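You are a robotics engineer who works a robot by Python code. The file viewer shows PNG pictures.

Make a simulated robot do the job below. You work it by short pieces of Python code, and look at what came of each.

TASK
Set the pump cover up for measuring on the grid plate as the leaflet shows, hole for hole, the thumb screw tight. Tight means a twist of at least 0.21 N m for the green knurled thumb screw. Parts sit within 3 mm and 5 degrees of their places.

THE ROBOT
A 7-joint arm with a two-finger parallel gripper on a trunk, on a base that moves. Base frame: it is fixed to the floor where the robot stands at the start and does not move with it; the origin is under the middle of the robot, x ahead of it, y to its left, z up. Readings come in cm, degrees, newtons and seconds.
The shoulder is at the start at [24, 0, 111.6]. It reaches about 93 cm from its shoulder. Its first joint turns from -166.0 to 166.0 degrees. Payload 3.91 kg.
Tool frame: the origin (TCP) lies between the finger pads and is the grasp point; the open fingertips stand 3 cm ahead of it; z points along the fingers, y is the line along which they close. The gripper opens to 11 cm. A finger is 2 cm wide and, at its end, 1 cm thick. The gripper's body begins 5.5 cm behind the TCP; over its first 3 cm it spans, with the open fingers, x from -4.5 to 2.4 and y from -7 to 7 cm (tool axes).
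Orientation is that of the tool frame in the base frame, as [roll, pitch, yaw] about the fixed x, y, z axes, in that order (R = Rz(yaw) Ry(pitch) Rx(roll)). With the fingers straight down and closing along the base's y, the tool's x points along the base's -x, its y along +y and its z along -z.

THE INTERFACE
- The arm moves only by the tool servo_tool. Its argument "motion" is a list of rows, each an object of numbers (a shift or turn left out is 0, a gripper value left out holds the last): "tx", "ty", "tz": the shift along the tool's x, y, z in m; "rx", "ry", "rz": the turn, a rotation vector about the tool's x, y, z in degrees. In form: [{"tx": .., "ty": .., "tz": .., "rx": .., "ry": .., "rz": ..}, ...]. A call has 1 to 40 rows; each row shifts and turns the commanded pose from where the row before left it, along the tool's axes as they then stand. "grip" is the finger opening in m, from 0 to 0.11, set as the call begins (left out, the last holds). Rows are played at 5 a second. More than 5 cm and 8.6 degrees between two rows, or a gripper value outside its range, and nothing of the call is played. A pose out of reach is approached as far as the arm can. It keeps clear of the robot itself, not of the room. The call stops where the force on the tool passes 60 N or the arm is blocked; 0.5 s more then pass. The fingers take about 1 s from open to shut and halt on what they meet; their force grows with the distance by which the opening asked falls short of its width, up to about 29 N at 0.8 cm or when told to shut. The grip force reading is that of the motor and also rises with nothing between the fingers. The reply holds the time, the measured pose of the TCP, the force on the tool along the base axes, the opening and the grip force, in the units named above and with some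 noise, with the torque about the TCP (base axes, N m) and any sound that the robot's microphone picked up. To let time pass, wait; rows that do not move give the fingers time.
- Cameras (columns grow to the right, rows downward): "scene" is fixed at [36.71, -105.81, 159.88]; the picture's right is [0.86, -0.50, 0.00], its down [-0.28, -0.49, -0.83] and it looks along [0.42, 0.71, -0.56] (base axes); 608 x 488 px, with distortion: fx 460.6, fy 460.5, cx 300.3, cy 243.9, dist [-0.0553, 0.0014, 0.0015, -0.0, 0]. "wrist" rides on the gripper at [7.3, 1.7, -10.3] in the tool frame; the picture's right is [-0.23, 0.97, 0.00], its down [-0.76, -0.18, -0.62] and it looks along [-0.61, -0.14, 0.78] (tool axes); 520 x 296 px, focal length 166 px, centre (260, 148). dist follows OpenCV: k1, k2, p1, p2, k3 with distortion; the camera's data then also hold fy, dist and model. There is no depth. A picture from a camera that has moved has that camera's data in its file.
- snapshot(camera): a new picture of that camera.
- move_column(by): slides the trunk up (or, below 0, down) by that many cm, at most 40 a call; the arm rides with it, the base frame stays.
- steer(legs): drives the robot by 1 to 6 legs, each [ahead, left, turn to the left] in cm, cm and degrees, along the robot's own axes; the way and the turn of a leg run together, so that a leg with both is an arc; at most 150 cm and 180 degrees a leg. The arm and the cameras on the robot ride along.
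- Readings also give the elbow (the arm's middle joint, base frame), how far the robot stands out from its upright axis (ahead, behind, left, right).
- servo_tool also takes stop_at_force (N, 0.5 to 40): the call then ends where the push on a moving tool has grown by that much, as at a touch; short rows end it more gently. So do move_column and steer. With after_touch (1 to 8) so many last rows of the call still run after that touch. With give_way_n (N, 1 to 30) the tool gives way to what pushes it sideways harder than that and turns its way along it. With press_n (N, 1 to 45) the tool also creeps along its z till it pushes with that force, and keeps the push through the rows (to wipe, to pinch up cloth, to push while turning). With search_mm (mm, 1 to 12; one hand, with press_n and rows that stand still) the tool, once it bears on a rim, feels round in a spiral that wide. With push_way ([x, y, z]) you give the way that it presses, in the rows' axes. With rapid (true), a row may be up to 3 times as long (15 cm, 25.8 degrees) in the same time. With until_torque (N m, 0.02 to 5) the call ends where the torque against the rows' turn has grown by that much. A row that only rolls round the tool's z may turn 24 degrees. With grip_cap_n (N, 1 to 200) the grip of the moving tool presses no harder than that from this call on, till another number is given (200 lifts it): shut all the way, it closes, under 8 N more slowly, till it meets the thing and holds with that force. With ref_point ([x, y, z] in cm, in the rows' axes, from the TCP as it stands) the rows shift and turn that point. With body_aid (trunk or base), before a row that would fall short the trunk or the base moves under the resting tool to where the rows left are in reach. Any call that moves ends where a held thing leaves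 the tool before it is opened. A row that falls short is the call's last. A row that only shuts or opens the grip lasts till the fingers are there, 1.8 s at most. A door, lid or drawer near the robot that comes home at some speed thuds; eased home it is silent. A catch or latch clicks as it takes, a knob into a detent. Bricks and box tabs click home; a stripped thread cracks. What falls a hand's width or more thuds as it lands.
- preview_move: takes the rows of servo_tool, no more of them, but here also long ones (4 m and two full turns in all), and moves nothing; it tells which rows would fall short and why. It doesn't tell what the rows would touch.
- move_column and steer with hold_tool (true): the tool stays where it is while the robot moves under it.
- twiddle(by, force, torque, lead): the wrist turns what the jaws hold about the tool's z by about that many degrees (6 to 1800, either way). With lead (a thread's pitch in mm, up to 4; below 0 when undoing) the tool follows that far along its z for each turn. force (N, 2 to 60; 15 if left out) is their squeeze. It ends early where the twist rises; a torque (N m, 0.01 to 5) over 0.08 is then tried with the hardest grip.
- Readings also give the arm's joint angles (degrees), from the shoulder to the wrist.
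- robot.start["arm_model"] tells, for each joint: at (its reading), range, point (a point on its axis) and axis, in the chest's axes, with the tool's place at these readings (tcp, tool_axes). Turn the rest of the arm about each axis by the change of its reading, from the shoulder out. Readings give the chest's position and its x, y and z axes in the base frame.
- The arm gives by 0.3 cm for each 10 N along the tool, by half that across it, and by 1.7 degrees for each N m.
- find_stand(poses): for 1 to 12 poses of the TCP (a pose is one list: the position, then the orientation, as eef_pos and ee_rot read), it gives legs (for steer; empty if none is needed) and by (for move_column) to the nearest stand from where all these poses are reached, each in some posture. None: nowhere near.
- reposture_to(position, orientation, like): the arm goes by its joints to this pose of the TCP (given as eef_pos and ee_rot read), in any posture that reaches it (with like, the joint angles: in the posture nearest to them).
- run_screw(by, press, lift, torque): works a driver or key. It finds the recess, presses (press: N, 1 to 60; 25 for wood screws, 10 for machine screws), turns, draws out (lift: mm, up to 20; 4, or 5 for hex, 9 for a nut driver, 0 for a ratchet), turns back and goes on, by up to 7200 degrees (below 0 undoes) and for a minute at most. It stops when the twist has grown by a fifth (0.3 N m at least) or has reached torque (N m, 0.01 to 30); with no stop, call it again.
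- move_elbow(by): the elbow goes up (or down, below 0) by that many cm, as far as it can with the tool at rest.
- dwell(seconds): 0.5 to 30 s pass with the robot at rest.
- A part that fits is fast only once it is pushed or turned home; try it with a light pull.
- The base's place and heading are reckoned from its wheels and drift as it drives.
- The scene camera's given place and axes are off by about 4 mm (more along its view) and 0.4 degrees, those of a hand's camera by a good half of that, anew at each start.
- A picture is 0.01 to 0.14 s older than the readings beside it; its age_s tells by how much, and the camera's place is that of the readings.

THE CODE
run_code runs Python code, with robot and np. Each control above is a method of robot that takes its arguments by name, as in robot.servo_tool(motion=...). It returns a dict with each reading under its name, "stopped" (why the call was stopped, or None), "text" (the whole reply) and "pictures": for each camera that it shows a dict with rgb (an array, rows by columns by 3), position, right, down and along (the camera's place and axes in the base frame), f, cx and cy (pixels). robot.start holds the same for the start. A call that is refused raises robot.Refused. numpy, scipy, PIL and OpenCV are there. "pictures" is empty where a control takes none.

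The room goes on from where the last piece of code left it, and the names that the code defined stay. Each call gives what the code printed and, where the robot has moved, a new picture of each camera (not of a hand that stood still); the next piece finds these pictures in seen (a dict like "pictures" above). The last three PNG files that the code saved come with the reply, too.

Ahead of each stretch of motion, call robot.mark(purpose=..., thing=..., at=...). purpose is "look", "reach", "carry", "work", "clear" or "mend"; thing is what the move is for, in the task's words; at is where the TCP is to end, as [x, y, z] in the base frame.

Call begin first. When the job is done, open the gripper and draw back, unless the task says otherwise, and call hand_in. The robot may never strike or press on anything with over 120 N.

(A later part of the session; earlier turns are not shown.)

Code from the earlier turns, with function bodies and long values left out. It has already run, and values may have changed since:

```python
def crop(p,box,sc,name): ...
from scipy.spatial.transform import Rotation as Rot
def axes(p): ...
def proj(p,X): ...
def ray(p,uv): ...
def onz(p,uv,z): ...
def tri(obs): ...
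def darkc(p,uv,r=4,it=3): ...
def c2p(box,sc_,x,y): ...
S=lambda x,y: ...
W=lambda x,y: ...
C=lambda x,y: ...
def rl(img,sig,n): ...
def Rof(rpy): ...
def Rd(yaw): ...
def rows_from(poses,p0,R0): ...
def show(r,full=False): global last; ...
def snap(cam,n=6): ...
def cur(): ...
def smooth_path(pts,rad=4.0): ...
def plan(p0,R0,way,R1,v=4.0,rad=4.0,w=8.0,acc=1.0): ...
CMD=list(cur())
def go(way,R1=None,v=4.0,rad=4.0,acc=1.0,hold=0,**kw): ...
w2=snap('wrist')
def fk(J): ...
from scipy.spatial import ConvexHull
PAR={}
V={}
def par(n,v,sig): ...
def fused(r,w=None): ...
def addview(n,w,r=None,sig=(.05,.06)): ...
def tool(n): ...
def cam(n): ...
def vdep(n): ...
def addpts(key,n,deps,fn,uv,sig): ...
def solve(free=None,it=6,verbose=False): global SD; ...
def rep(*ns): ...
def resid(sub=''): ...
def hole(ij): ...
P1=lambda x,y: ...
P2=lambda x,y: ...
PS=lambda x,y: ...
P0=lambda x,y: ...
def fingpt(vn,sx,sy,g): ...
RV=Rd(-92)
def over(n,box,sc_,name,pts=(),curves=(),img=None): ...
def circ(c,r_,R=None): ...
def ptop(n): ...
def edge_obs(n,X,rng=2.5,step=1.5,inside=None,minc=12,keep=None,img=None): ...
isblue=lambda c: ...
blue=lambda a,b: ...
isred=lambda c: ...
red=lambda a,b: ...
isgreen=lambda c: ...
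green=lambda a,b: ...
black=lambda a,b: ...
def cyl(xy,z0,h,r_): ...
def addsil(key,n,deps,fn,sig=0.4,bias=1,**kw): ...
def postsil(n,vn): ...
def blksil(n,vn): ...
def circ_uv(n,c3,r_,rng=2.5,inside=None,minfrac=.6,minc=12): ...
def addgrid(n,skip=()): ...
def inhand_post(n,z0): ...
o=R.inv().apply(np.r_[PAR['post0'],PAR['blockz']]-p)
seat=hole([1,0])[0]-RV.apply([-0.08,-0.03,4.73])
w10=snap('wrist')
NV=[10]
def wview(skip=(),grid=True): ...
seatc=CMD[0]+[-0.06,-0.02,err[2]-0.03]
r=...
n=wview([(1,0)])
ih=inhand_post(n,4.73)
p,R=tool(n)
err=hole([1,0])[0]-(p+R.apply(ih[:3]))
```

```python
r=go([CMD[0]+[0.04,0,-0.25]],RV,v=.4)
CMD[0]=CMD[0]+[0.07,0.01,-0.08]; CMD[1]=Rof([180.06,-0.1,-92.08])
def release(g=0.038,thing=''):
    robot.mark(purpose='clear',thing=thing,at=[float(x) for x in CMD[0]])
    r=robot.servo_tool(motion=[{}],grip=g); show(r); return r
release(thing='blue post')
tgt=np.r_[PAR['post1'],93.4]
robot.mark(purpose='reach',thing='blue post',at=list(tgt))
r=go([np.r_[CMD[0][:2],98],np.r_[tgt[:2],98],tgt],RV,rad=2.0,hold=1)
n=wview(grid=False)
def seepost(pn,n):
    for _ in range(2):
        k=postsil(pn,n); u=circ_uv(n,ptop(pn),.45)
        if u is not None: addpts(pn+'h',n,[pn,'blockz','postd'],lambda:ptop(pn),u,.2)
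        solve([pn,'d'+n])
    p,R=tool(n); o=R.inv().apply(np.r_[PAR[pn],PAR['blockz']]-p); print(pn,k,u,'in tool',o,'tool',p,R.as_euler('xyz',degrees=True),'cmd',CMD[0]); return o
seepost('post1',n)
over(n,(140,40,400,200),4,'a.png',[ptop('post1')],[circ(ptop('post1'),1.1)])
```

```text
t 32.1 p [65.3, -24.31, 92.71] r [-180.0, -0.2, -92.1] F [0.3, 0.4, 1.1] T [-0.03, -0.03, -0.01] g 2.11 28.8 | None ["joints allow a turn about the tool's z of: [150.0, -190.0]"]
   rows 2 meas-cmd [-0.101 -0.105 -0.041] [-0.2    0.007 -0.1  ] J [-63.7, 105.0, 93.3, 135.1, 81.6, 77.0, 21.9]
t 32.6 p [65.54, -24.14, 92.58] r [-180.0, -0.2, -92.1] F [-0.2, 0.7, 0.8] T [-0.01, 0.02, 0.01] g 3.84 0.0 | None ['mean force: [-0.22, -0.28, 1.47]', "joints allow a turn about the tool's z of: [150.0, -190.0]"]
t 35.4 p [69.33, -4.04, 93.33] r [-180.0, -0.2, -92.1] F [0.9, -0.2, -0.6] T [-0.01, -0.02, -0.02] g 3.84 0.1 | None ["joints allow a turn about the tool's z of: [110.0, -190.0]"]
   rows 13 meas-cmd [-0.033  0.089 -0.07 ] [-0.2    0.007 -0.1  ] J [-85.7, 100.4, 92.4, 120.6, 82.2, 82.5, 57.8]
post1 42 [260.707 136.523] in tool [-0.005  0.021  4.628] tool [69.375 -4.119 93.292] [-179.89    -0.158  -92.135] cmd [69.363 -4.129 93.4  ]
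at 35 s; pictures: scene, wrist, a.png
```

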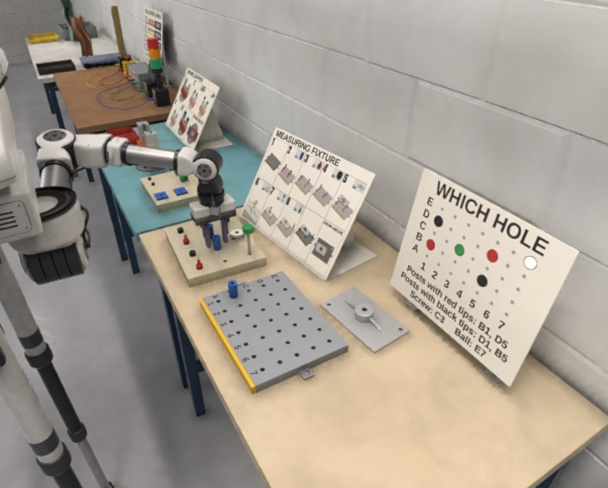

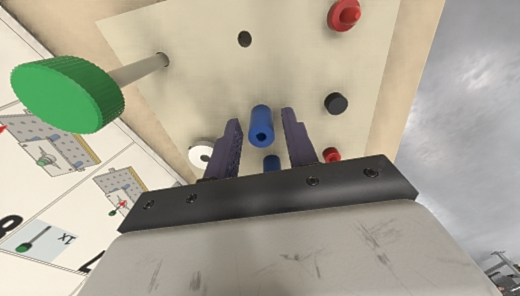

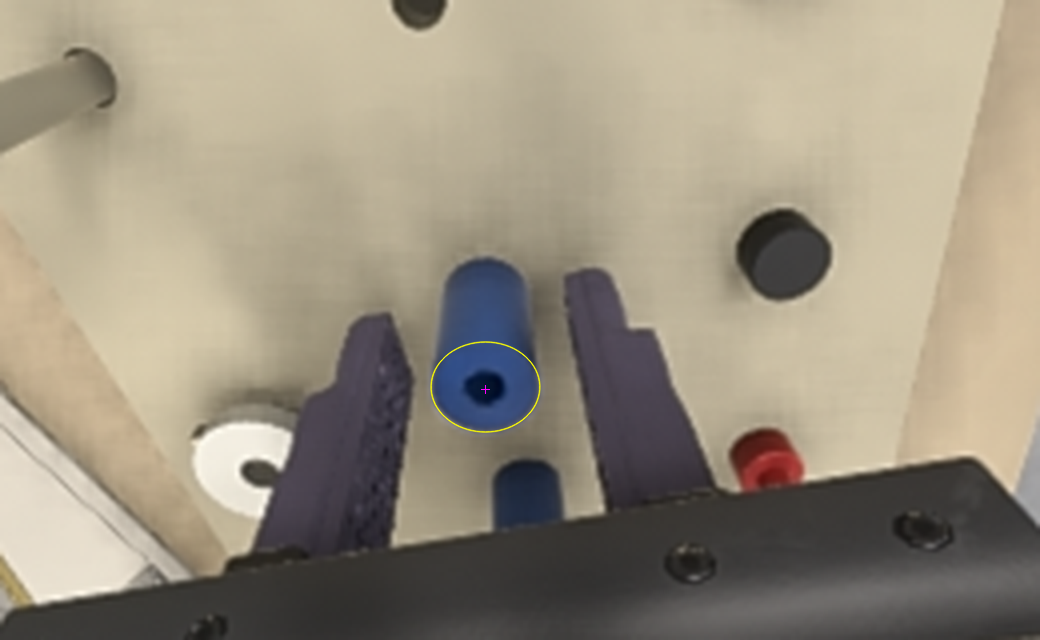

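```python
n13=n; blksil('blk0',n13)
def grip(thing,**kw):
    r=robot.servo_tool(motion=[{}],grip=0.0,**kw); show(r); return r
def carry_post(o,ij,via=(),zc=96.8):
    h=hole(ij)[0]; st=h-RV.apply([o[0],0,o[2]])
    robot.mark(purpose='carry',thing='blue post',at=list(st))
    way=[np.r_[CMD[0][:2],zc]]+[np.r_[v,zc] for v in via]+[np.r_[st[:2],zc],st+[0,0,1.9]]
    r=go(way,RV,rad=[1.2]+[4]*len(via)+[1.8],hold=2)
    n=wview([tuple(ij)]); ih=inhand_post(n,o[2]+.03); p,R=tool(n); ih[1]=0; err=h-(p+R.apply(ih[:3])); print(p,R.as_euler('xyz',degrees=True),'err',err,CMD[0]); return err
o=seepost('post1',n13)
grip('blue post')
err=carry_post(o,[3,0],via=[(69.3,-17)])
```

```text
post1 41 [260.709 136.521] in tool [-0.032  0.013  4.664] tool [69.365 -4.147 93.328] [-179.903   -0.161  -92.127] cmd [69.363 -4.129 93.4  ]
t 36.1 p [69.33, -4.04, 93.32] r [-180.0, -0.2, -92.1] F [0.0, 0.0, -0.9] T [0.02, -0.01, -0.03] g 2.12 28.9 | None ['mean force: [-0.04, -0.2, -0.01]', "joints allow a turn about the tool's z of: [110.0, -190.0]"]
t 38.8 p [73.44, -24.11, 94.53] r [-180.0, -0.2, -92.1] F [0.5, 0.3, -0.7] T [-0.04, -0.02, 0.0] g 2.11 28.8 | None ['mean force: [-0.25, 0.23, -0.37]', "joints allow a turn about the tool's z of: [140.0, -210.0]"]
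   rows 13 meas-cmd [-0.01   0.074 -0.104] [-0.2    0.007 -0.1  ] J [-57.5, 103.9, 92.6, 120.3, 79.1, 80.7, 30.3]
w14 holes ['A1', 'A2', 'B2', 'C1', 'C2', 'D2', 'D3', 'E1', 'E2', 'E3'] [-0.028 -0.025]
w14 holes ['A1', 'A2', 'B2', 'C1', 'C2', 'D2', 'D3', 'E1', 'E2', 'E3'] [-0.    -0.002]
ih [-0.02  -0.039  4.722 -0.302  0.707] +- [0.021 0.007 0.04  0.199 0.362]
[ 73.343 -24.109  94.551] [-179.888   -0.202  -92.131] err [ 0.098 -0.045 -1.76 ] [ 73.45  -24.184  94.634]
at 39 s; pictures: scene, wrist
```

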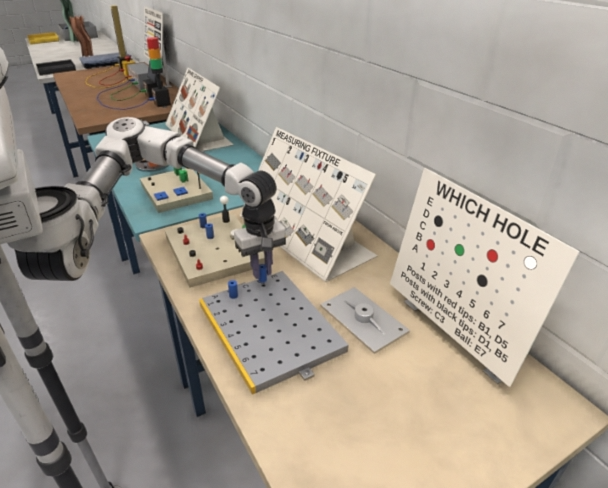

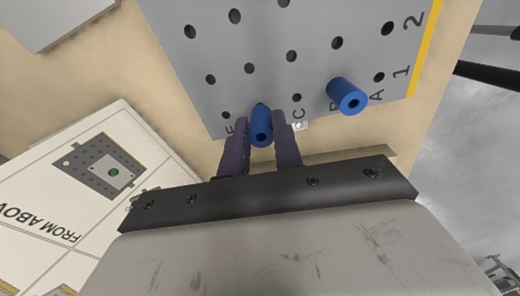

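```python
def insert(err,thing,deep=0.5,lim=20,v=.35,R=None):
    global seatc
    seatc=CMD[0]+err
    robot.mark(purpose='work',thing=thing,at=[float(x) for x in seatc])
    r=go([np.r_[seatc[:2],CMD[0][2]-0.12],seatc+[0,0,-deep]],R or CMD[1],v=v,rad=.1,stop_at_force=lim,hold=2); print('rel seat',fused(r)[0]-seatc); return r
def check_post(ij):
    n=wview([tuple(ij)]); ih=inhand_post(n,o[2]+.03); p,R=tool(n); ih[1]=0; e=hole(ij)[0]-(p+R.apply(ih[:3])); print('err',e); return e
r=insert(err,'blue post'); e=check_post([3,0])
```

```text
t 41.0 p [73.4, -24.22, 92.75] r [-179.9, -0.2, -92.1] F [-2.0, 0.1, 9.4] T [0.02, 0.08, 0.04] g 2.11 29.1 | None ['mean force: [-0.37, 1.08, 9.59]', "joints allow a turn about the tool's z of: [140.0, -200.0]"]
   rows 10 meas-cmd [-0.148  0.009  0.376] [-0.203 -0.093 -0.1  ] J [-56.8, 102.7, 94.9, 120.2, 81.4, 79.3, 29.8]
rel seat [-0.098  0.029 -0.193]
w15 holes ['A1', 'A2', 'B2', 'C1', 'C2', 'D2', 'D3', 'E1', 'E2', 'E3'] [-0.308 -0.596]
w15 holes ['A1', 'A2', 'B2', 'C1', 'C2', 'D2', 'D3', 'E1', 'E2', 'E3'] [-0.001 -0.017]
ih [-0.065 -0.049  4.737 -0.448  0.035] +- [0.019 0.007 0.04  0.197 0.342]
err [-0.021 -0.019  0.101]
at 41 s; pictures: scene, wrist
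```

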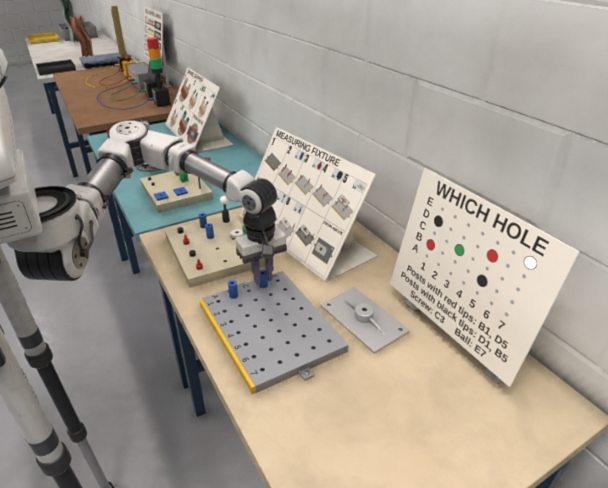

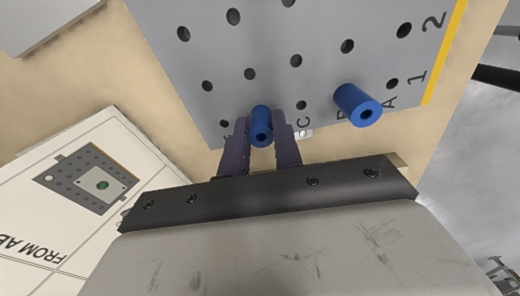

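```python
def release(g=0.038,thing='',up=0.3):
    robot.mark(purpose='clear',thing=thing,at=[float(x) for x in CMD[0]+[0,0,up]])
    return go([CMD[0]+[0,0,up]],grip=g)
CMD[1]=Rof([180.07,-0.18,-92.1])
release(thing='blue post')
tgt=np.r_[PAR['post2'],93.4]
robot.mark(purpose='reach',thing='blue post',at=list(tgt))
r=go([np.r_[CMD[0][:2],97.6],[68.6,-17,97.6],np.r_[tgt[:2],97.6],tgt],RV,rad=[1.6,4,2.0],hold=1)
n=wview(grid=False); n16=n; o=seepost('post2',n)
if np.abs(o[:2]).max()<0.15:
    grip('blue post')
    err=carry_post(o,[3,4],via=[(69.3,-14),(69.5,-30)],zc=98.8)
```

```text
t 41.7 p [73.43, -24.29, 92.72] r [-179.9, -0.2, -92.1] F [0.5, -0.8, 0.1] T [0.04, -0.01, 0.0] g 3.82 0.0 | None ["joints allow a turn about the tool's z of: [140.0, -200.0]"]
   rows 1 meas-cmd [-0.118 -0.061  0.046] [-0.021 -0.029  0.   ] J [-56.8, 102.7, 95.0, 120.3, 81.5, 79.2, 29.8]
t 44.7 p [69.71, 2.3, 93.55] r [-179.9, -0.2, -92.1] F [-0.7, 0.3, 0.3] T [0.02, 0.02, 0.02] g 3.82 0.0 | None ["joints allow a turn about the tool's z of: [100.0, -220.0]"]
   rows 14 meas-cmd [-0.055 -0.051  0.15 ] [-0.203 -0.093 -0.1  ] J [-89.7, 99.1, 92.3, 114.0, 82.5, 84.0, 68.2]
post2 47 [259.434 136.443] in tool [-0.09  -0.121  4.827] tool [69.632  2.281 93.491] [-179.86    -0.151  -92.123] cmd [69.765  2.351 93.4  ]
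t 45.7 p [69.75, 2.3, 93.56] r [179.7, 0.1, -92.1] F [-0.1, 0.0, 1.1] T [0.01, -0.02, 0.01] g 2.1 29.3 | None ['mean force: [0.46, 0.05, -0.23]', "joints allow a turn about the tool's z of: [100.0, -220.0]"]
t 49.6 p [73.27, -40.08, 94.83] r [-179.9, 0.1, -92.0] F [0.8, -0.2, -0.6] T [-0.01, 0.0, -0.01] g 2.1 29.3 | None ['mean force: [-0.39, 0.46, -0.69]', "joints allow a turn about the tool's z of: [160.0, -190.0]"]
   rows 19 meas-cmd [-0.086  0.077  0.033] [ 0.096 -0.103 -0.   ] J [-32.7, 106.6, 95.6, 112.7, 76.7, 78.7, 14.0]
w17 holes ['A3', 'A4', 'A5', 'A6', 'B3', 'B4', 'B5', 'B6', 'C3', 'C4', 'C5', 'C6', 'D6', 'D7', 'E5', 'E6', 'E7'] [ 0.1   -1.639]
w17 holes ['A3', 'A4', 'A5', 'A6', 'B3', 'B4', 'B5', 'B6', 'C3', 'C4', 'C5', 'C6', 'D6', 'D7', 'E5', 'E6', 'E7'] [ 0.016 -0.061]
ih [-0.094 -0.063  4.873  0.374  0.351] +- [0.02  0.008 0.039 0.194 0.37 ]
[ 73.349 -40.019  94.789] [-179.839    0.131  -92.059] err [-0.007 -0.152 -1.846] [ 73.356 -40.157  94.797]
at 50 s; pictures: scene, wrist
```

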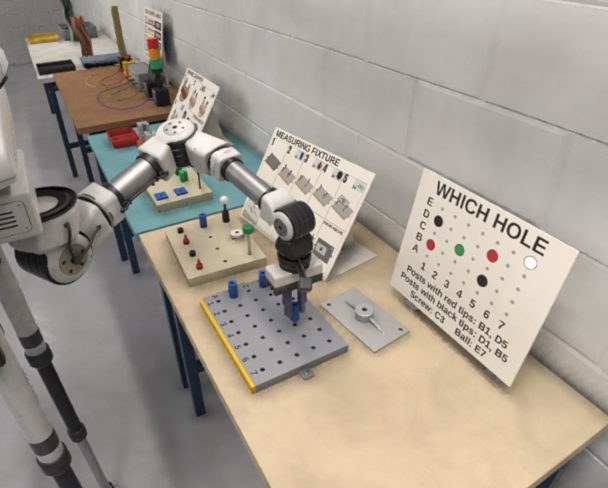

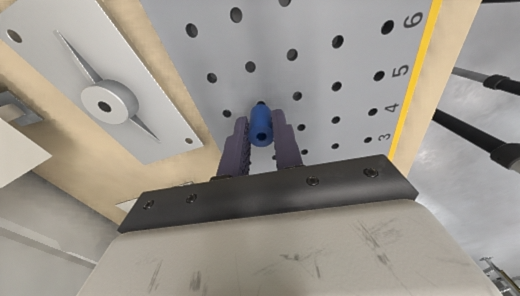

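```python
import time; t0=time.time(); solve(); print(time.time()-t0)
rep('he','plate','blockz','postd','sc','post3','dw17','dw14','dw6','dw2','dw1'); resid('grid')
n='w17'; ih=inhand_post(n,o[2]+.03); p,R=tool(n); ih[1]=0; err=hole([3,4])[0]-(p+R.apply(ih[:3])); print(err)
if np.abs(err[:2]).max()<.25:
    r=insert(err,'blue post'); e=check_post([3,4])
```

```text
0.3701193332672119
he [  7.504   1.709 -10.494   0.153   0.126  -0.044] +- [0.038 0.021 0.108 0.027 0.034 0.065]
plate [ 61.485 -24.1    88.032  -0.388   3.988] +- [0.024 0.036 0.107 0.064 0.005]
blockz [88.63] +- [0.108]
postd [1.116 4.013] +- [0.008 0.019]
sc [-0.341  0.07   0.53   0.232 -0.304 -0.103] +- [0.134 0.12  0.171 0.046 0.058 0.064]
post3 [70.184  8.869] +- [0.043 0.043]
dw17 [ 0.021  0.089  0.019  0.05  -0.038 -0.016] +- [0.027 0.027 0.017 0.049 0.05  0.027]
dw14 [-0.001 -0.023  0.016 -0.004 -0.046 -0.023] +- [0.017 0.017 0.018 0.057 0.052 0.03 ]
dw6 [-0.037  0.031  0.044 -0.006  0.024  0.022] +- [0.017 0.017 0.019 0.055 0.052 0.031]
dw2 [-0.032 -0.005 -0.017  0.011  0.016 -0.017] +- [0.019 0.026 0.031 0.057 0.056 0.053]
dw1 [-0.013  0.05   0.009 -0.006 -0.009 -0.02 ] +- [0.036 0.041 0.029 0.034 0.042 0.025]
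{'grid@S0': 0.5, 'grid@w0': 0.6, 'grid@w1': 0.4, 'grid@w6': 0.4, 'grid@w7': 0.4, 'grid@w8': 0.4, 'grid@w9': 0.5, 'grid@w10': 0.5, 'grid@w11': 0.5, 'grid@w12': 0.5, 'grid@w14': 0.6, 'grid@w15': 0.6, 'grid@w17': 0.6}
ih [-0.082 -0.057  4.878  0.421  0.314] +- [0.02  0.008 0.039 0.194 0.368]
[-0.013 -0.153 -1.851]
t 51.8 p [73.34, -40.3, 92.89] r [-179.9, 0.0, -92.1] F [0.5, -0.2, 10.7] T [0.04, 0.08, -0.01] g 2.09 29.4 | None ['mean force: [-0.23, -0.29, 10.77]', "joints allow a turn about the tool's z of: [160.0, -190.0]"]
   rows 10 meas-cmd [-0.003  0.01   0.444] [-0.004 -0.1   -0.1  ] J [-32.0, 105.2, 97.7, 112.8, 78.7, 77.2, 13.4]
rel seat [-0.014  0.009 -0.124]
w18 holes ['A3', 'A4', 'A5', 'A6', 'B3', 'B4', 'B5', 'B6', 'C4', 'C5', 'C6', 'D6', 'D7', 'E5', 'E6', 'E7'] [-0.618 -0.737]
w18 holes ['A3', 'A4', 'A5', 'A6', 'B3', 'B4', 'B5', 'B6', 'C4', 'C5', 'C6', 'D6', 'D7', 'E5', 'E6', 'E7'] [-0.003 -0.007]
ih [-0.113 -0.051  4.901 -0.274 -0.017] +- [0.018 0.007 0.039 0.186 0.309]
err [ 0.016 -0.02   0.073]
at 52 s; pictures: scene, wrist
```

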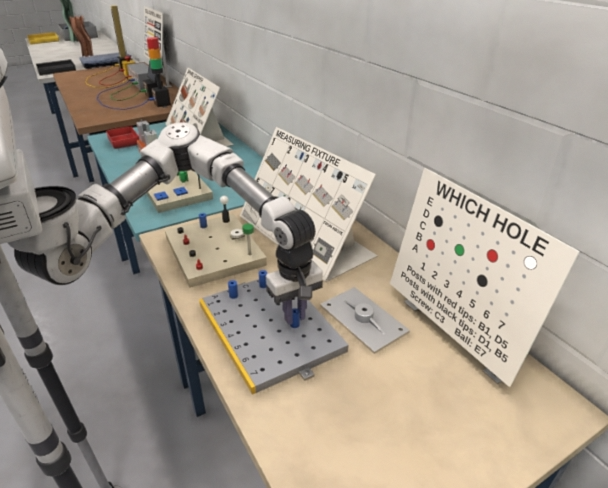

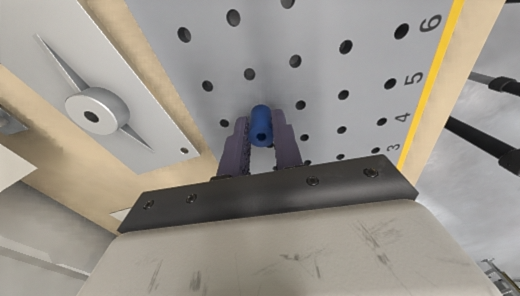

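```python
print('ball',tri([(cam('S0'),PS(593,119)),(cam('w1'),P1(1056,927))]))
print('washer',tri([(cam('S0'),PS(695,378)),(cam('w1'),P1(713,860))]))
# screw head
par('scr',[75.9,-11,95.9,0,0],[1,1,1,2,2]); par('scrd',[1.55,1.6],.5)
def scrX():
    a=PAR['scr']; Q=Rot.from_rotvec([a[3],a[4],0],degrees=True); return a[:3]+Q.apply(cyl([0,0],0,PAR['scrd'][1],PAR['scrd'][0]))
for it in range(3):
    for vn in ('S0','w2','w3','w5',n13): addsil('scr',vn,['scr','scrd'],scrX,inside=lambda a,b:green(a,b) and b.mean()>100,rng=[6,3,2.5][it],sig=.6)
    solve(['scr','scrd'])
rep('scr','scrd')
over(n13,(0,0,400,200),4,'a.png',[],[scrX()[:72],scrX()[72:]])
crop(V[n16],(0,0,520,296),3,'b.png')
```

```text
ball (array([77.143,  8.404, 95.917]), [array([ 0.04, -0.07]), array([-0.02, -0.09])])
washer (array([76.478, -1.327, 90.206]), [array([ 0.01, -0.03]), array([-0., -0.])])
scr [ 75.992 -10.997  96.      0.479  -3.36 ] +- [0.011 0.004 0.01  0.246 0.462]
scrd [1.503 1.444] +- [0.004 0.016]
at 52 s; pictures: a.png, b.png
```

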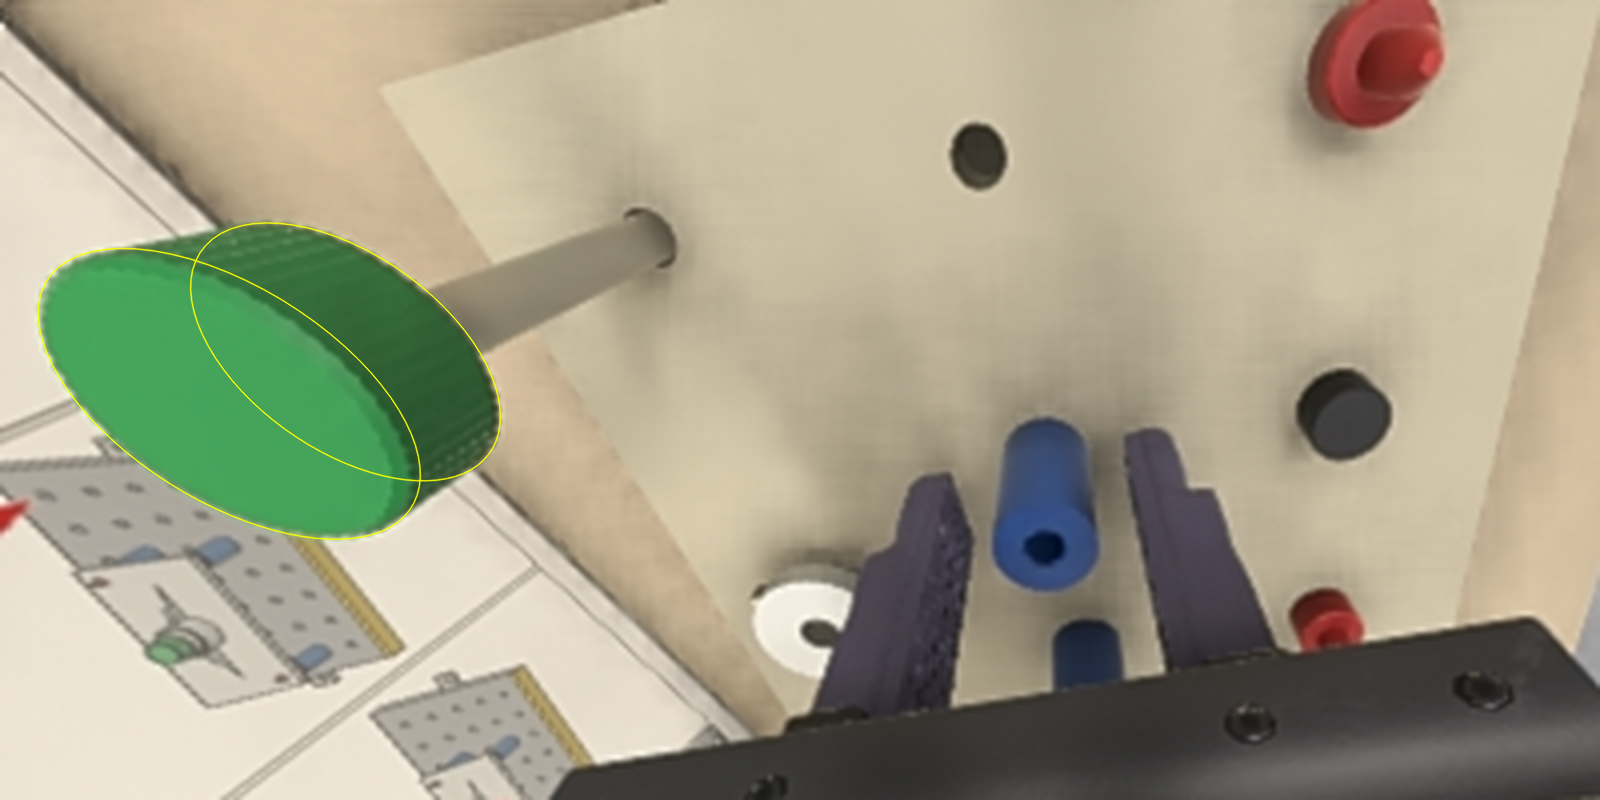

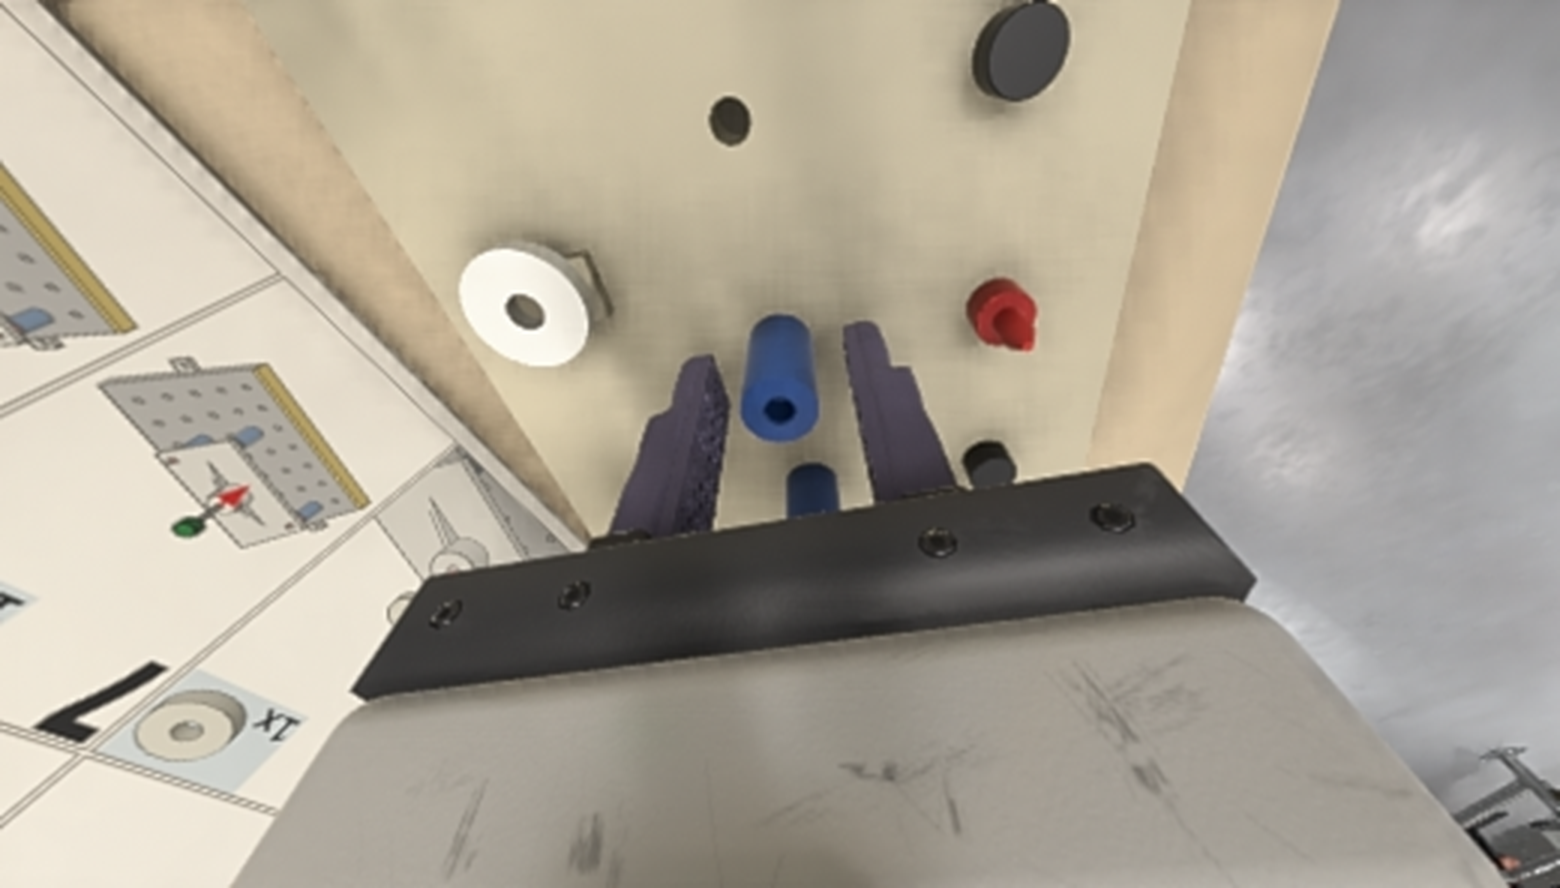

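```python
release(thing='blue post')
CMD[0]=CMD[0]+[-0.04,0,0]; CMD[1]=Rof([180.05,0,-92.05])
tgt=np.r_[PAR['post3'],93.4]
robot.mark(purpose='reach',thing='blue post',at=list(tgt))
r=go([np.r_[CMD[0][:2],97.6],[68.8,-14,97.6],np.r_[tgt[:2],97.6],tgt],RV,rad=[1.6,6,2.0],hold=1)
n=wview(grid=False); n19=n; o=seepost('post3',n)
def grip_c(o,n,**kw):
    p,R=tool(n); d=R.apply([o[0],o[1],0]); d[2]=0
    if np.linalg.norm(d)<0.06: d*=0
    r=go([CMD[0]+d+[0,0,1e-4]],grip=0.0,**kw); return np.array([o[0],o[1],o[2]])-R.inv().apply(d)
if np.abs(o[:2]).max()<0.3:
    o=grip_c(o,n)
    err=carry_post(o,[1,4],via=[(68.6,-24)],zc=99)
```

```text
t 52.5 p [73.41, -40.25, 92.73] r [-180.0, 0.0, -92.1] F [0.6, 0.0, 0.1] T [0.01, 0.03, -0.01] g 3.81 0.0 | None ["joints allow a turn about the tool's z of: [160.0, -190.0]"]
   rows 1 meas-cmd [ 0.067  0.06  -0.016] [-0.  -0.  -0.1] J [-32.1, 105.1, 97.9, 112.8, 78.8, 77.1, 13.4]
t 56.6 p [70.05, 8.97, 93.55] r [-179.9, 0.0, -92.1] F [-0.3, -0.4, 0.1] T [-0.03, -0.01, 0.01] g 3.81 0.1 | None ["joints allow a turn about the tool's z of: [90.0, -220.0]"]
   rows 20 meas-cmd [-0.134  0.101  0.15 ] [-0.004 -0.1   -0.1  ] J [-91.3, 99.4, 93.6, 105.2, 81.9, 84.0, 78.7]
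post3 48 [259.887 134.593] in tool [ 0.041 -0.064  4.903] tool [70.102  8.914 93.533] [-179.86     0.004  -92.106] cmd [70.184  8.869 93.4  ]
t 57.6 p [70.36, 8.87, 93.53] r [-179.9, 0.0, -92.1] F [0.4, 0.2, 0.5] T [-0.01, 0.0, -0.01] g 2.1 28.8 | None ["joints allow a turn about the tool's z of: [90.0, -220.0]"]
   rows 1 meas-cmd [0.113 0.045 0.13 ] [-0.004 -0.1   -0.1  ] J [-91.2, 99.4, 93.6, 105.1, 81.8, 84.0, 78.6]
t 61.9 p [65.21, -39.81, 94.59] r [-180.0, 0.1, -92.0] F [0.3, -0.3, 0.1] T [0.0, -0.01, 0.01] g 2.1 28.7 | None ['mean force: [0.05, 0.13, -0.82]', "joints allow a turn about the tool's z of: [170.0, -180.0]"]
   rows 21 meas-cmd [-0.155  0.269 -0.245] [ 0.1   -0.003 -0.   ] J [-35.8, 107.1, 92.8, 127.1, 77.8, 77.7, 2.3]
w20 holes ['A3', 'A4', 'A5', 'A6', 'B6', 'B7', 'C5', 'C6', 'C7', 'D4', 'D6', 'D7', 'E3', 'E5', 'E6', 'E7'] [ 0.324 -0.139]
w20 holes ['A3', 'A4', 'A5', 'A6', 'B6', 'B7', 'C5', 'C6', 'C7', 'D4', 'D6', 'D7', 'E3', 'E5', 'E6', 'E7'] [-0.013 -0.002]
ih [-0.004 -0.044  4.986  0.334  0.456] +- [0.021 0.008 0.041 0.197 0.379]
[ 65.223 -39.821  94.498] [179.967   0.105 -91.999] err [ 0.144 -0.271 -1.48 ] [ 65.365 -40.079  94.835]
at 62 s; pictures: scene, wrist
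```

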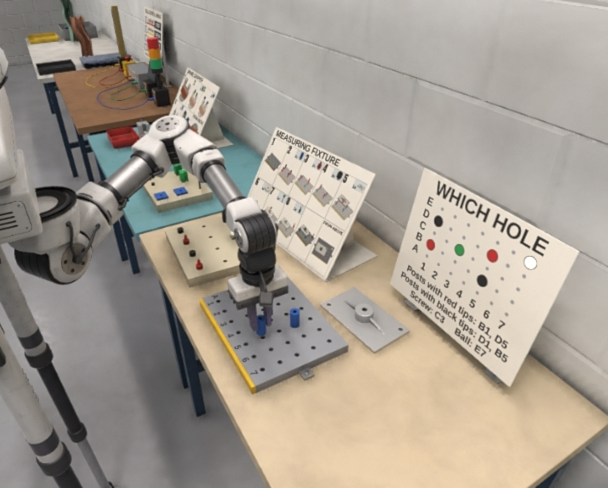

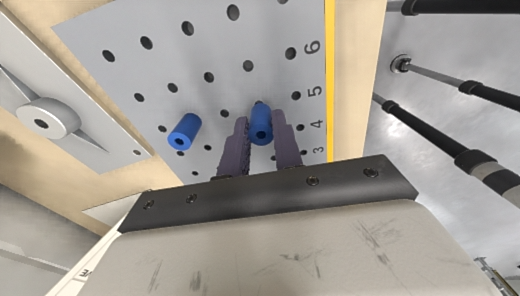

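```python
def insert(err,thing,deep=0.5,lim=20,v=.35,R=None,dz=0.12):
    global seatc
    seatc=CMD[0]+err
    robot.mark(purpose='work',thing=thing,at=[float(x) for x in seatc])
    r=go([np.r_[seatc[:2],CMD[0][2]-dz],seatc+[0,0,-deep]],R or CMD[1],v=v,rad=.05,stop_at_force=lim,hold=2); print('rel seat',fused(r)[0]-seatc); return r
r=insert(err,'blue post',dz=0.0,v=.31); e=check_post([1,4])
```

```text
t 64.3 p [65.43, -40.21, 93.04] r [179.9, 0.5, -92.0] F [-3.8, 5.9, 6.1] T [0.2, 0.09, 0.0] g 2.1 29.2 | None ['mean force: [-2.93, 5.51, 6.11]', "joints allow a turn about the tool's z of: [170.0, -180.0]"]
   rows 11 meas-cmd [-0.079  0.141  0.185] [0.503 0.082 0.   ] J [-34.2, 106.2, 95.2, 126.3, 79.5, 77.0, 1.7]
rel seat [-0.083  0.121 -0.375]
w21 holes ['A3', 'A4', 'A5', 'A6', 'B6', 'B7', 'C5', 'C6', 'C7', 'D4', 'D6', 'D7', 'E5', 'E6', 'E7'] [-0.341 -0.568]
w21 holes ['A3', 'A4', 'A5', 'A6', 'B6', 'B7', 'C5', 'C6', 'C7', 'D4', 'D6', 'D7', 'E5', 'E6', 'E7'] [-0.027 -0.018]
ih [-0.038 -0.051  4.987  0.352 -0.156] +- [0.019 0.009 0.04  0.201 0.341]
err [-0.024  0.02   0.012]
at 64 s; pictures: scene, wrist
```

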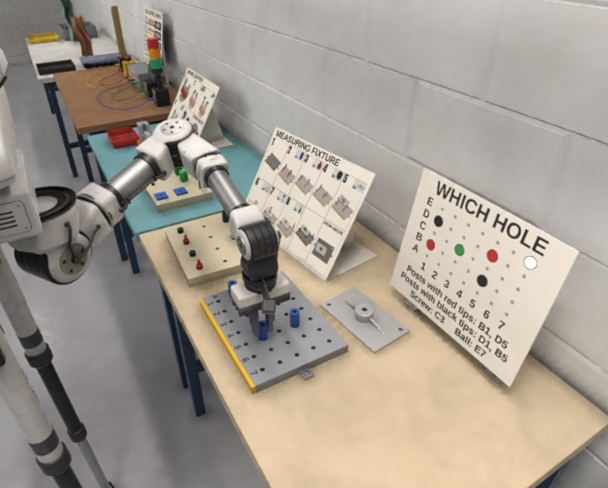

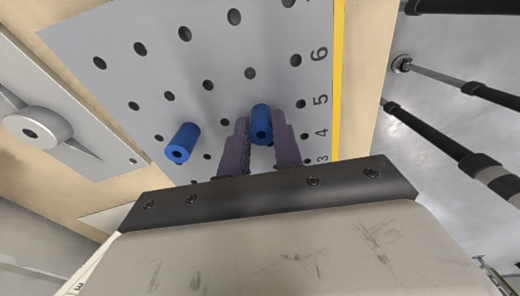

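```python
par('redd',[0.9,1.15,0.45,2.2,2.9,0.15],.3)
def red_base(): d=PAR['redd']; return cyl([0,0],0,d[1],d[0])
def red_pin(): d=PAR['redd']; return np.r_[circ([0,0,d[1]],d[2]),circ([0,0,d[3]],d[2]),circ([0,0,d[4]],d[5])]
def outside(n,X,m=0.8):
    P=proj(cam(n),X); eq=ConvexHull(P).equations
    return lambda q,nn:(eq[:,:2]@q+eq[:,2]).max()>m
def redsil(key,vn,deps,T,sig=.4,rng=2.5):
    a=addsil(key+'b',vn,deps+['redd'],lambda:T(red_base()),inside=red,keep=outside(vn,T(red_pin())),sig=sig,step=1.0,rng=rng)
    b=addsil(key+'p',vn,deps+['redd'],lambda:T(red_pin()),inside=red,keep=outside(vn,T(red_base())),sig=sig,step=1.0,rng=rng); return a,b
onblock=lambda n:(lambda X:X+np.r_[PAR[n],PAR['blockz']])
for it in range(3):
    for rn,vs in (('red0',['S0','w0','w1','w2','w3','w5',n13]),('red1',['S0','w0','w1',n16,n19])):
        for vn in vs: redsil(rn,vn,[rn,'blockz'],onblock(rn),sig=.7 if vn in('S0','w0','w1') else .4)
    blksil('blk0',n16); blksil('blk1',n19)
    solve()
rep('redd','red0','red1','blk0','blk1','blkd','blockz','he','plate','fing','ebw'); resid('red')
def rc(n): return [onblock(n)(X) for X in (red_base()[:72],red_base()[72:],*red_pin().reshape(3,72,3))]
over('w3',(300,70,370,130),12,'a.png',[],rc('red0')); over(n19,(280,0,400,130),8,'b.png',[],rc('red1')+[circ(np.r_[PAR['blk1'],PAR['blockz']+PAR['blkd'][1]],.9)])
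```

```text
redd [0.904 1.17  0.454 2.238 2.82  0.214] +- [0.005 0.022 0.035 0.107 0.053 0.026]
red0 [ 61.955 -10.147] +- [0.024 0.035]
red1 [62.779  2.834] +- [0.028 0.035]
blk0 [62.363 -3.652] +- [0.025 0.034]
blk1 [63.185  9.326] +- [0.031 0.038]
blkd [0.91  1.147] +- [0.005 0.019]
blockz [88.62] +- [0.106]
he [  7.528   1.707 -10.513   0.146   0.107  -0.07 ] +- [0.035 0.019 0.106 0.024 0.028 0.049]
plate [ 61.473 -24.117  88.032  -0.372   3.993] +- [0.022 0.034 0.106 0.047 0.003]
fing [0.955 0.094 3.048] +- [0.024 0.023 0.092]
ebw [0.37] +- [0.039]
{'red0b@S0': 0.2, 'red0p@S0': 0.2, 'red0b@w0': 0.2, 'red0p@w0': 0.1, 'red0b@w1': 0.2, 'red0b@w2': 0.3, 'red0p@w2': 0.2, 'red0b@w3': 0.2, 'red0p@w3': 0.3, 'red0b@w5': 0.2, 'red0p@w5': 0.3, 'red0b@w13': 0.3, 'red1b@S0': 0.2, 'red1b@w0': 0.1, 'red1p@w0': 0.3, 'red1b@w1': 0.2, 'red1b@w16': 0.3, 'red1p@w16': 0.2, 'red1b@w19': 0.3, 'red0p@w13': 0.1, 'red1p@S0': 0.3}
at 64 s; pictures: a.png, b.png
```

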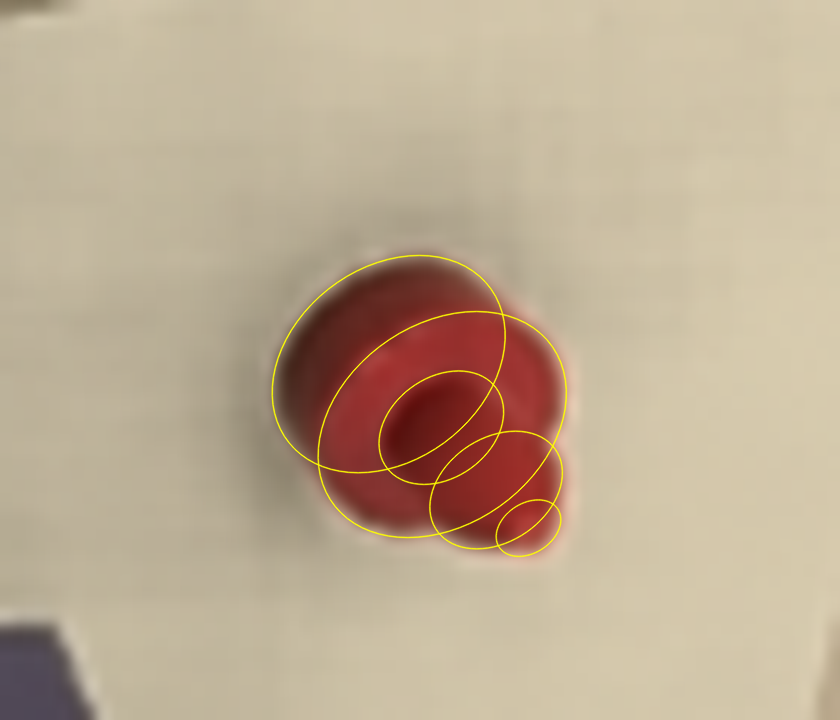

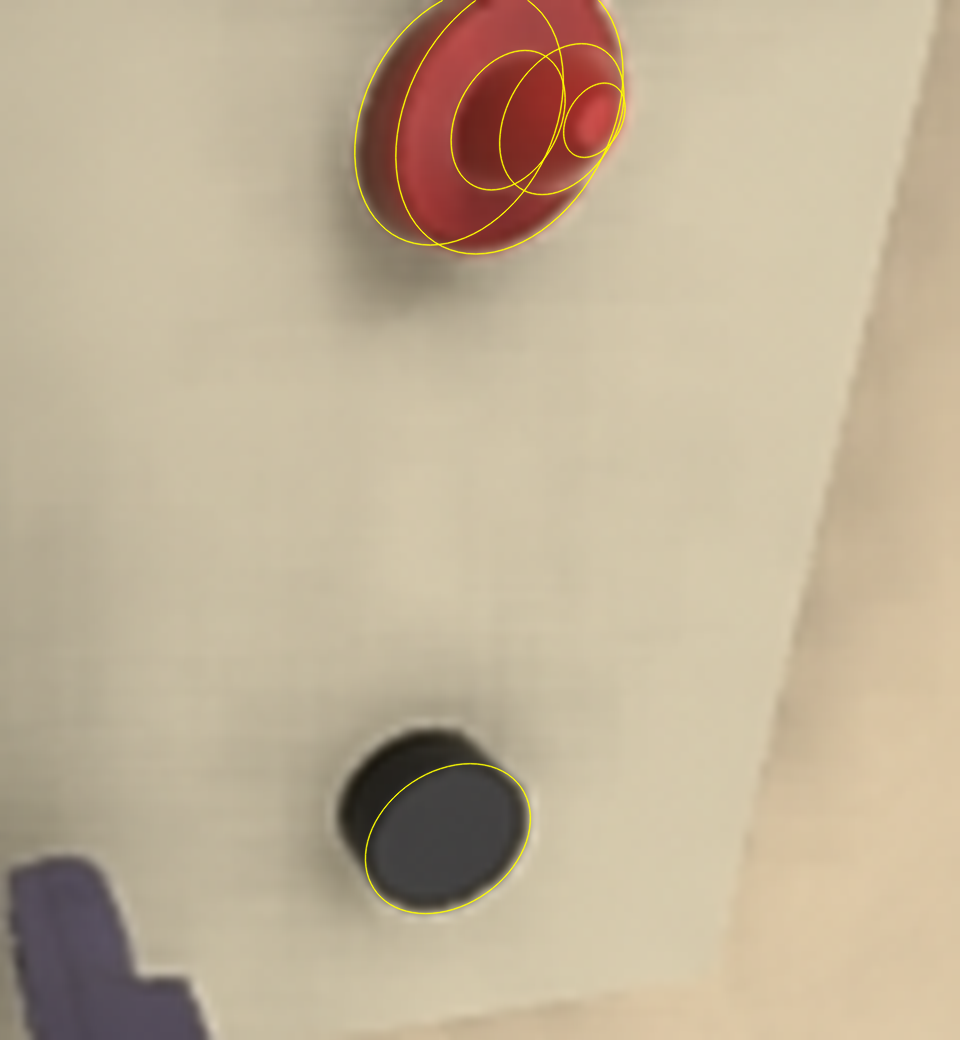

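```python
robot.mark(purpose='clear',thing='blue post',at=[65.4,-40.2,93.1])
r=go([CMD[0]+[-0.08,0.15,0.2]],grip=0.038)
CMD[0]=CMD[0]+[-0.03,0.05,0]; CMD[1]=Rof([180.03,0.08,-92.03])
tgt=np.r_[PAR['red0'],92.1]
robot.mark(purpose='reach',thing='red tip',at=list(tgt))
r=go([np.r_[CMD[0][:2],97.6],np.r_[tgt[:2],97.2],tgt],RV,rad=[1.6,2.0],acc=.7,hold=1)
n=wview(grid=False)
def seetip(pn,n):
    for _ in range(2):
        k=redsil(pn,n,[pn,'blockz'],onblock(pn),rng=3.5) if pn[0]=='r' else blksil(pn,n)
        solve([pn,'d'+n])
    p,R=tool(n); o=R.inv().apply(np.r_[PAR[pn],PAR['blockz']]-p); print(pn,k,'in tool',o,'tool',p,R.as_euler('xyz',degrees=True),'cmd',CMD[0]); return o
def blockholes(n,names):
    for pn in names:
        u=circ_uv(n,np.r_[PAR[pn],PAR['blockz']],.47,inside=lambda a,b:a.mean()<.7*b.mean() and b.mean()>110,minfrac=.75)
        if u is not None: addpts(pn+'e',n,[pn,'blockz'],lambda pn=pn:np.r_[PAR[pn],PAR['blockz']],u,.2); print('hole',pn,u-proj(cam(n),np.r_[PAR[pn],PAR['blockz']]))
EMPTY=['post0','post1','post2','post3']
blockholes(n,EMPTY); o=seetip('red0',n)
over(n,(180,60,340,180),7,'a.png',[],rc('red0'))
```

```text
t 65.1 p [65.45, -40.32, 92.99] r [180.0, 0.1, -92.0] F [0.5, -0.2, -0.1] T [-0.02, 0.02, 0.0] g 3.81 0.0 | None ["joints allow a turn about the tool's z of: [170.0, -180.0]"]
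   rows 1 meas-cmd [ 0.021 -0.119 -0.065] [ 0.1   -0.003 -0.   ] J [-34.6, 106.0, 95.2, 126.5, 79.8, 76.6, 1.8]
t 68.6 p [61.71, -10.19, 92.21] r [180.0, 0.1, -92.0] F [0.5, -0.9, 0.6] T [0.02, -0.02, -0.02] g 3.81 0.2 | None ["joints allow a turn about the tool's z of: [120.0, -210.0]"]
   rows 17 meas-cmd [-0.245 -0.043  0.11 ] [ 0.1   -0.003 -0.   ] J [-90.1, 99.6, 91.6, 138.0, 84.7, 82.0, 44.3]
hole post0 [[0.283 0.524]]
red0 (58, 14) in tool [-0.126 -0.233  3.523] tool [ 61.722 -10.271  92.143] [179.929   0.091 -91.94 ] cmd [ 61.955 -10.147  92.1  ]
at 69 s; pictures: scene, wrist, a.png
```

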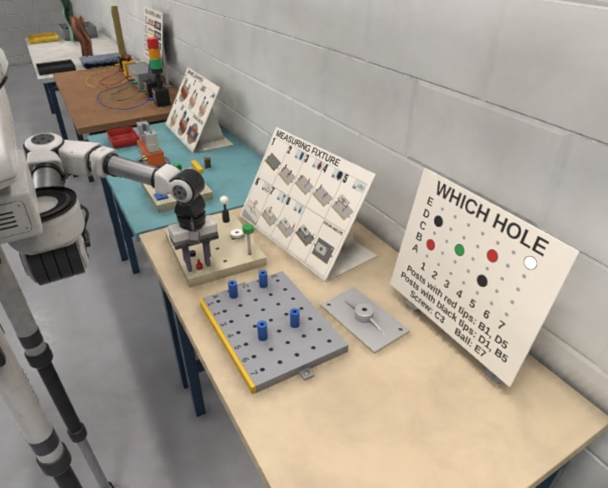

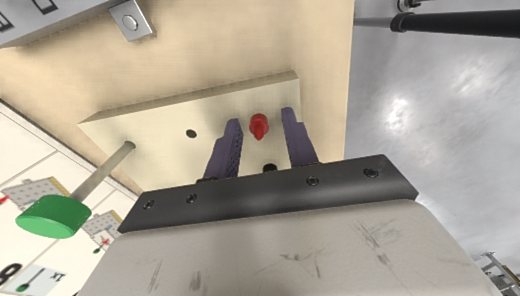

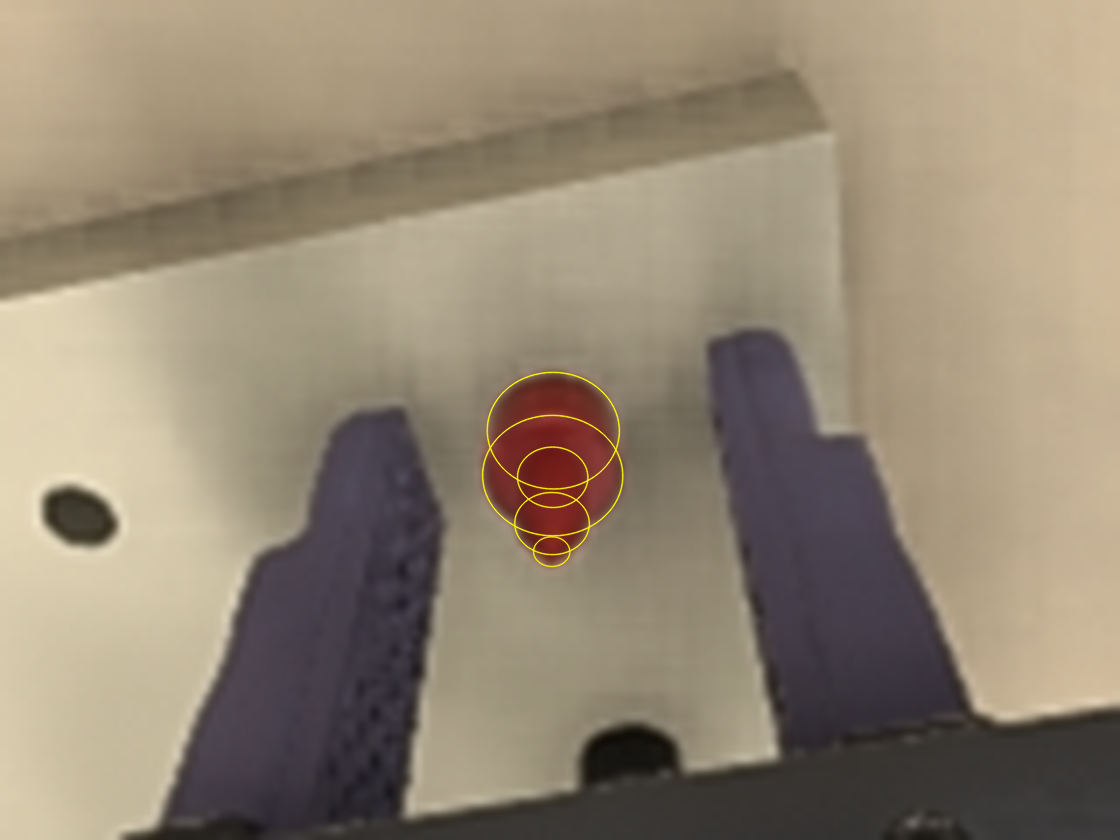

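```python
def centre(o,n,zt=3.27,k=0.85,g=0.026):
    p,R=tool(n); d=R.apply([o[0]*k,o[1]*k,o[2]-zt]); return go([CMD[0]+d],grip=g)
centre(o,n); n=wview(grid=False); blockholes(n,EMPTY); o=seetip('red0',n)
```

```text
t 69.3 p [61.96, -9.98, 91.87] r [180.0, 0.1, -92.0] F [0.1, 1.0, -0.2] T [-0.01, -0.03, 0.0] g 2.61 0.0 | None ["joints allow a turn about the tool's z of: [120.0, -210.0]"]
   rows 1 meas-cmd [-0.197  0.067  0.023] [ 0.1   -0.003 -0.   ] J [-89.9, 99.4, 92.1, 137.7, 85.2, 81.8, 44.6]
hole post0 [[-0.28   0.291]]
red0 (53, 14) in tool [ 0.014 -0.037  3.233] tool [ 61.921 -10.138  91.853] [179.967   0.102 -92.015] cmd [ 62.157 -10.047  91.847]
at 69 s; pictures: scene, wrist
```

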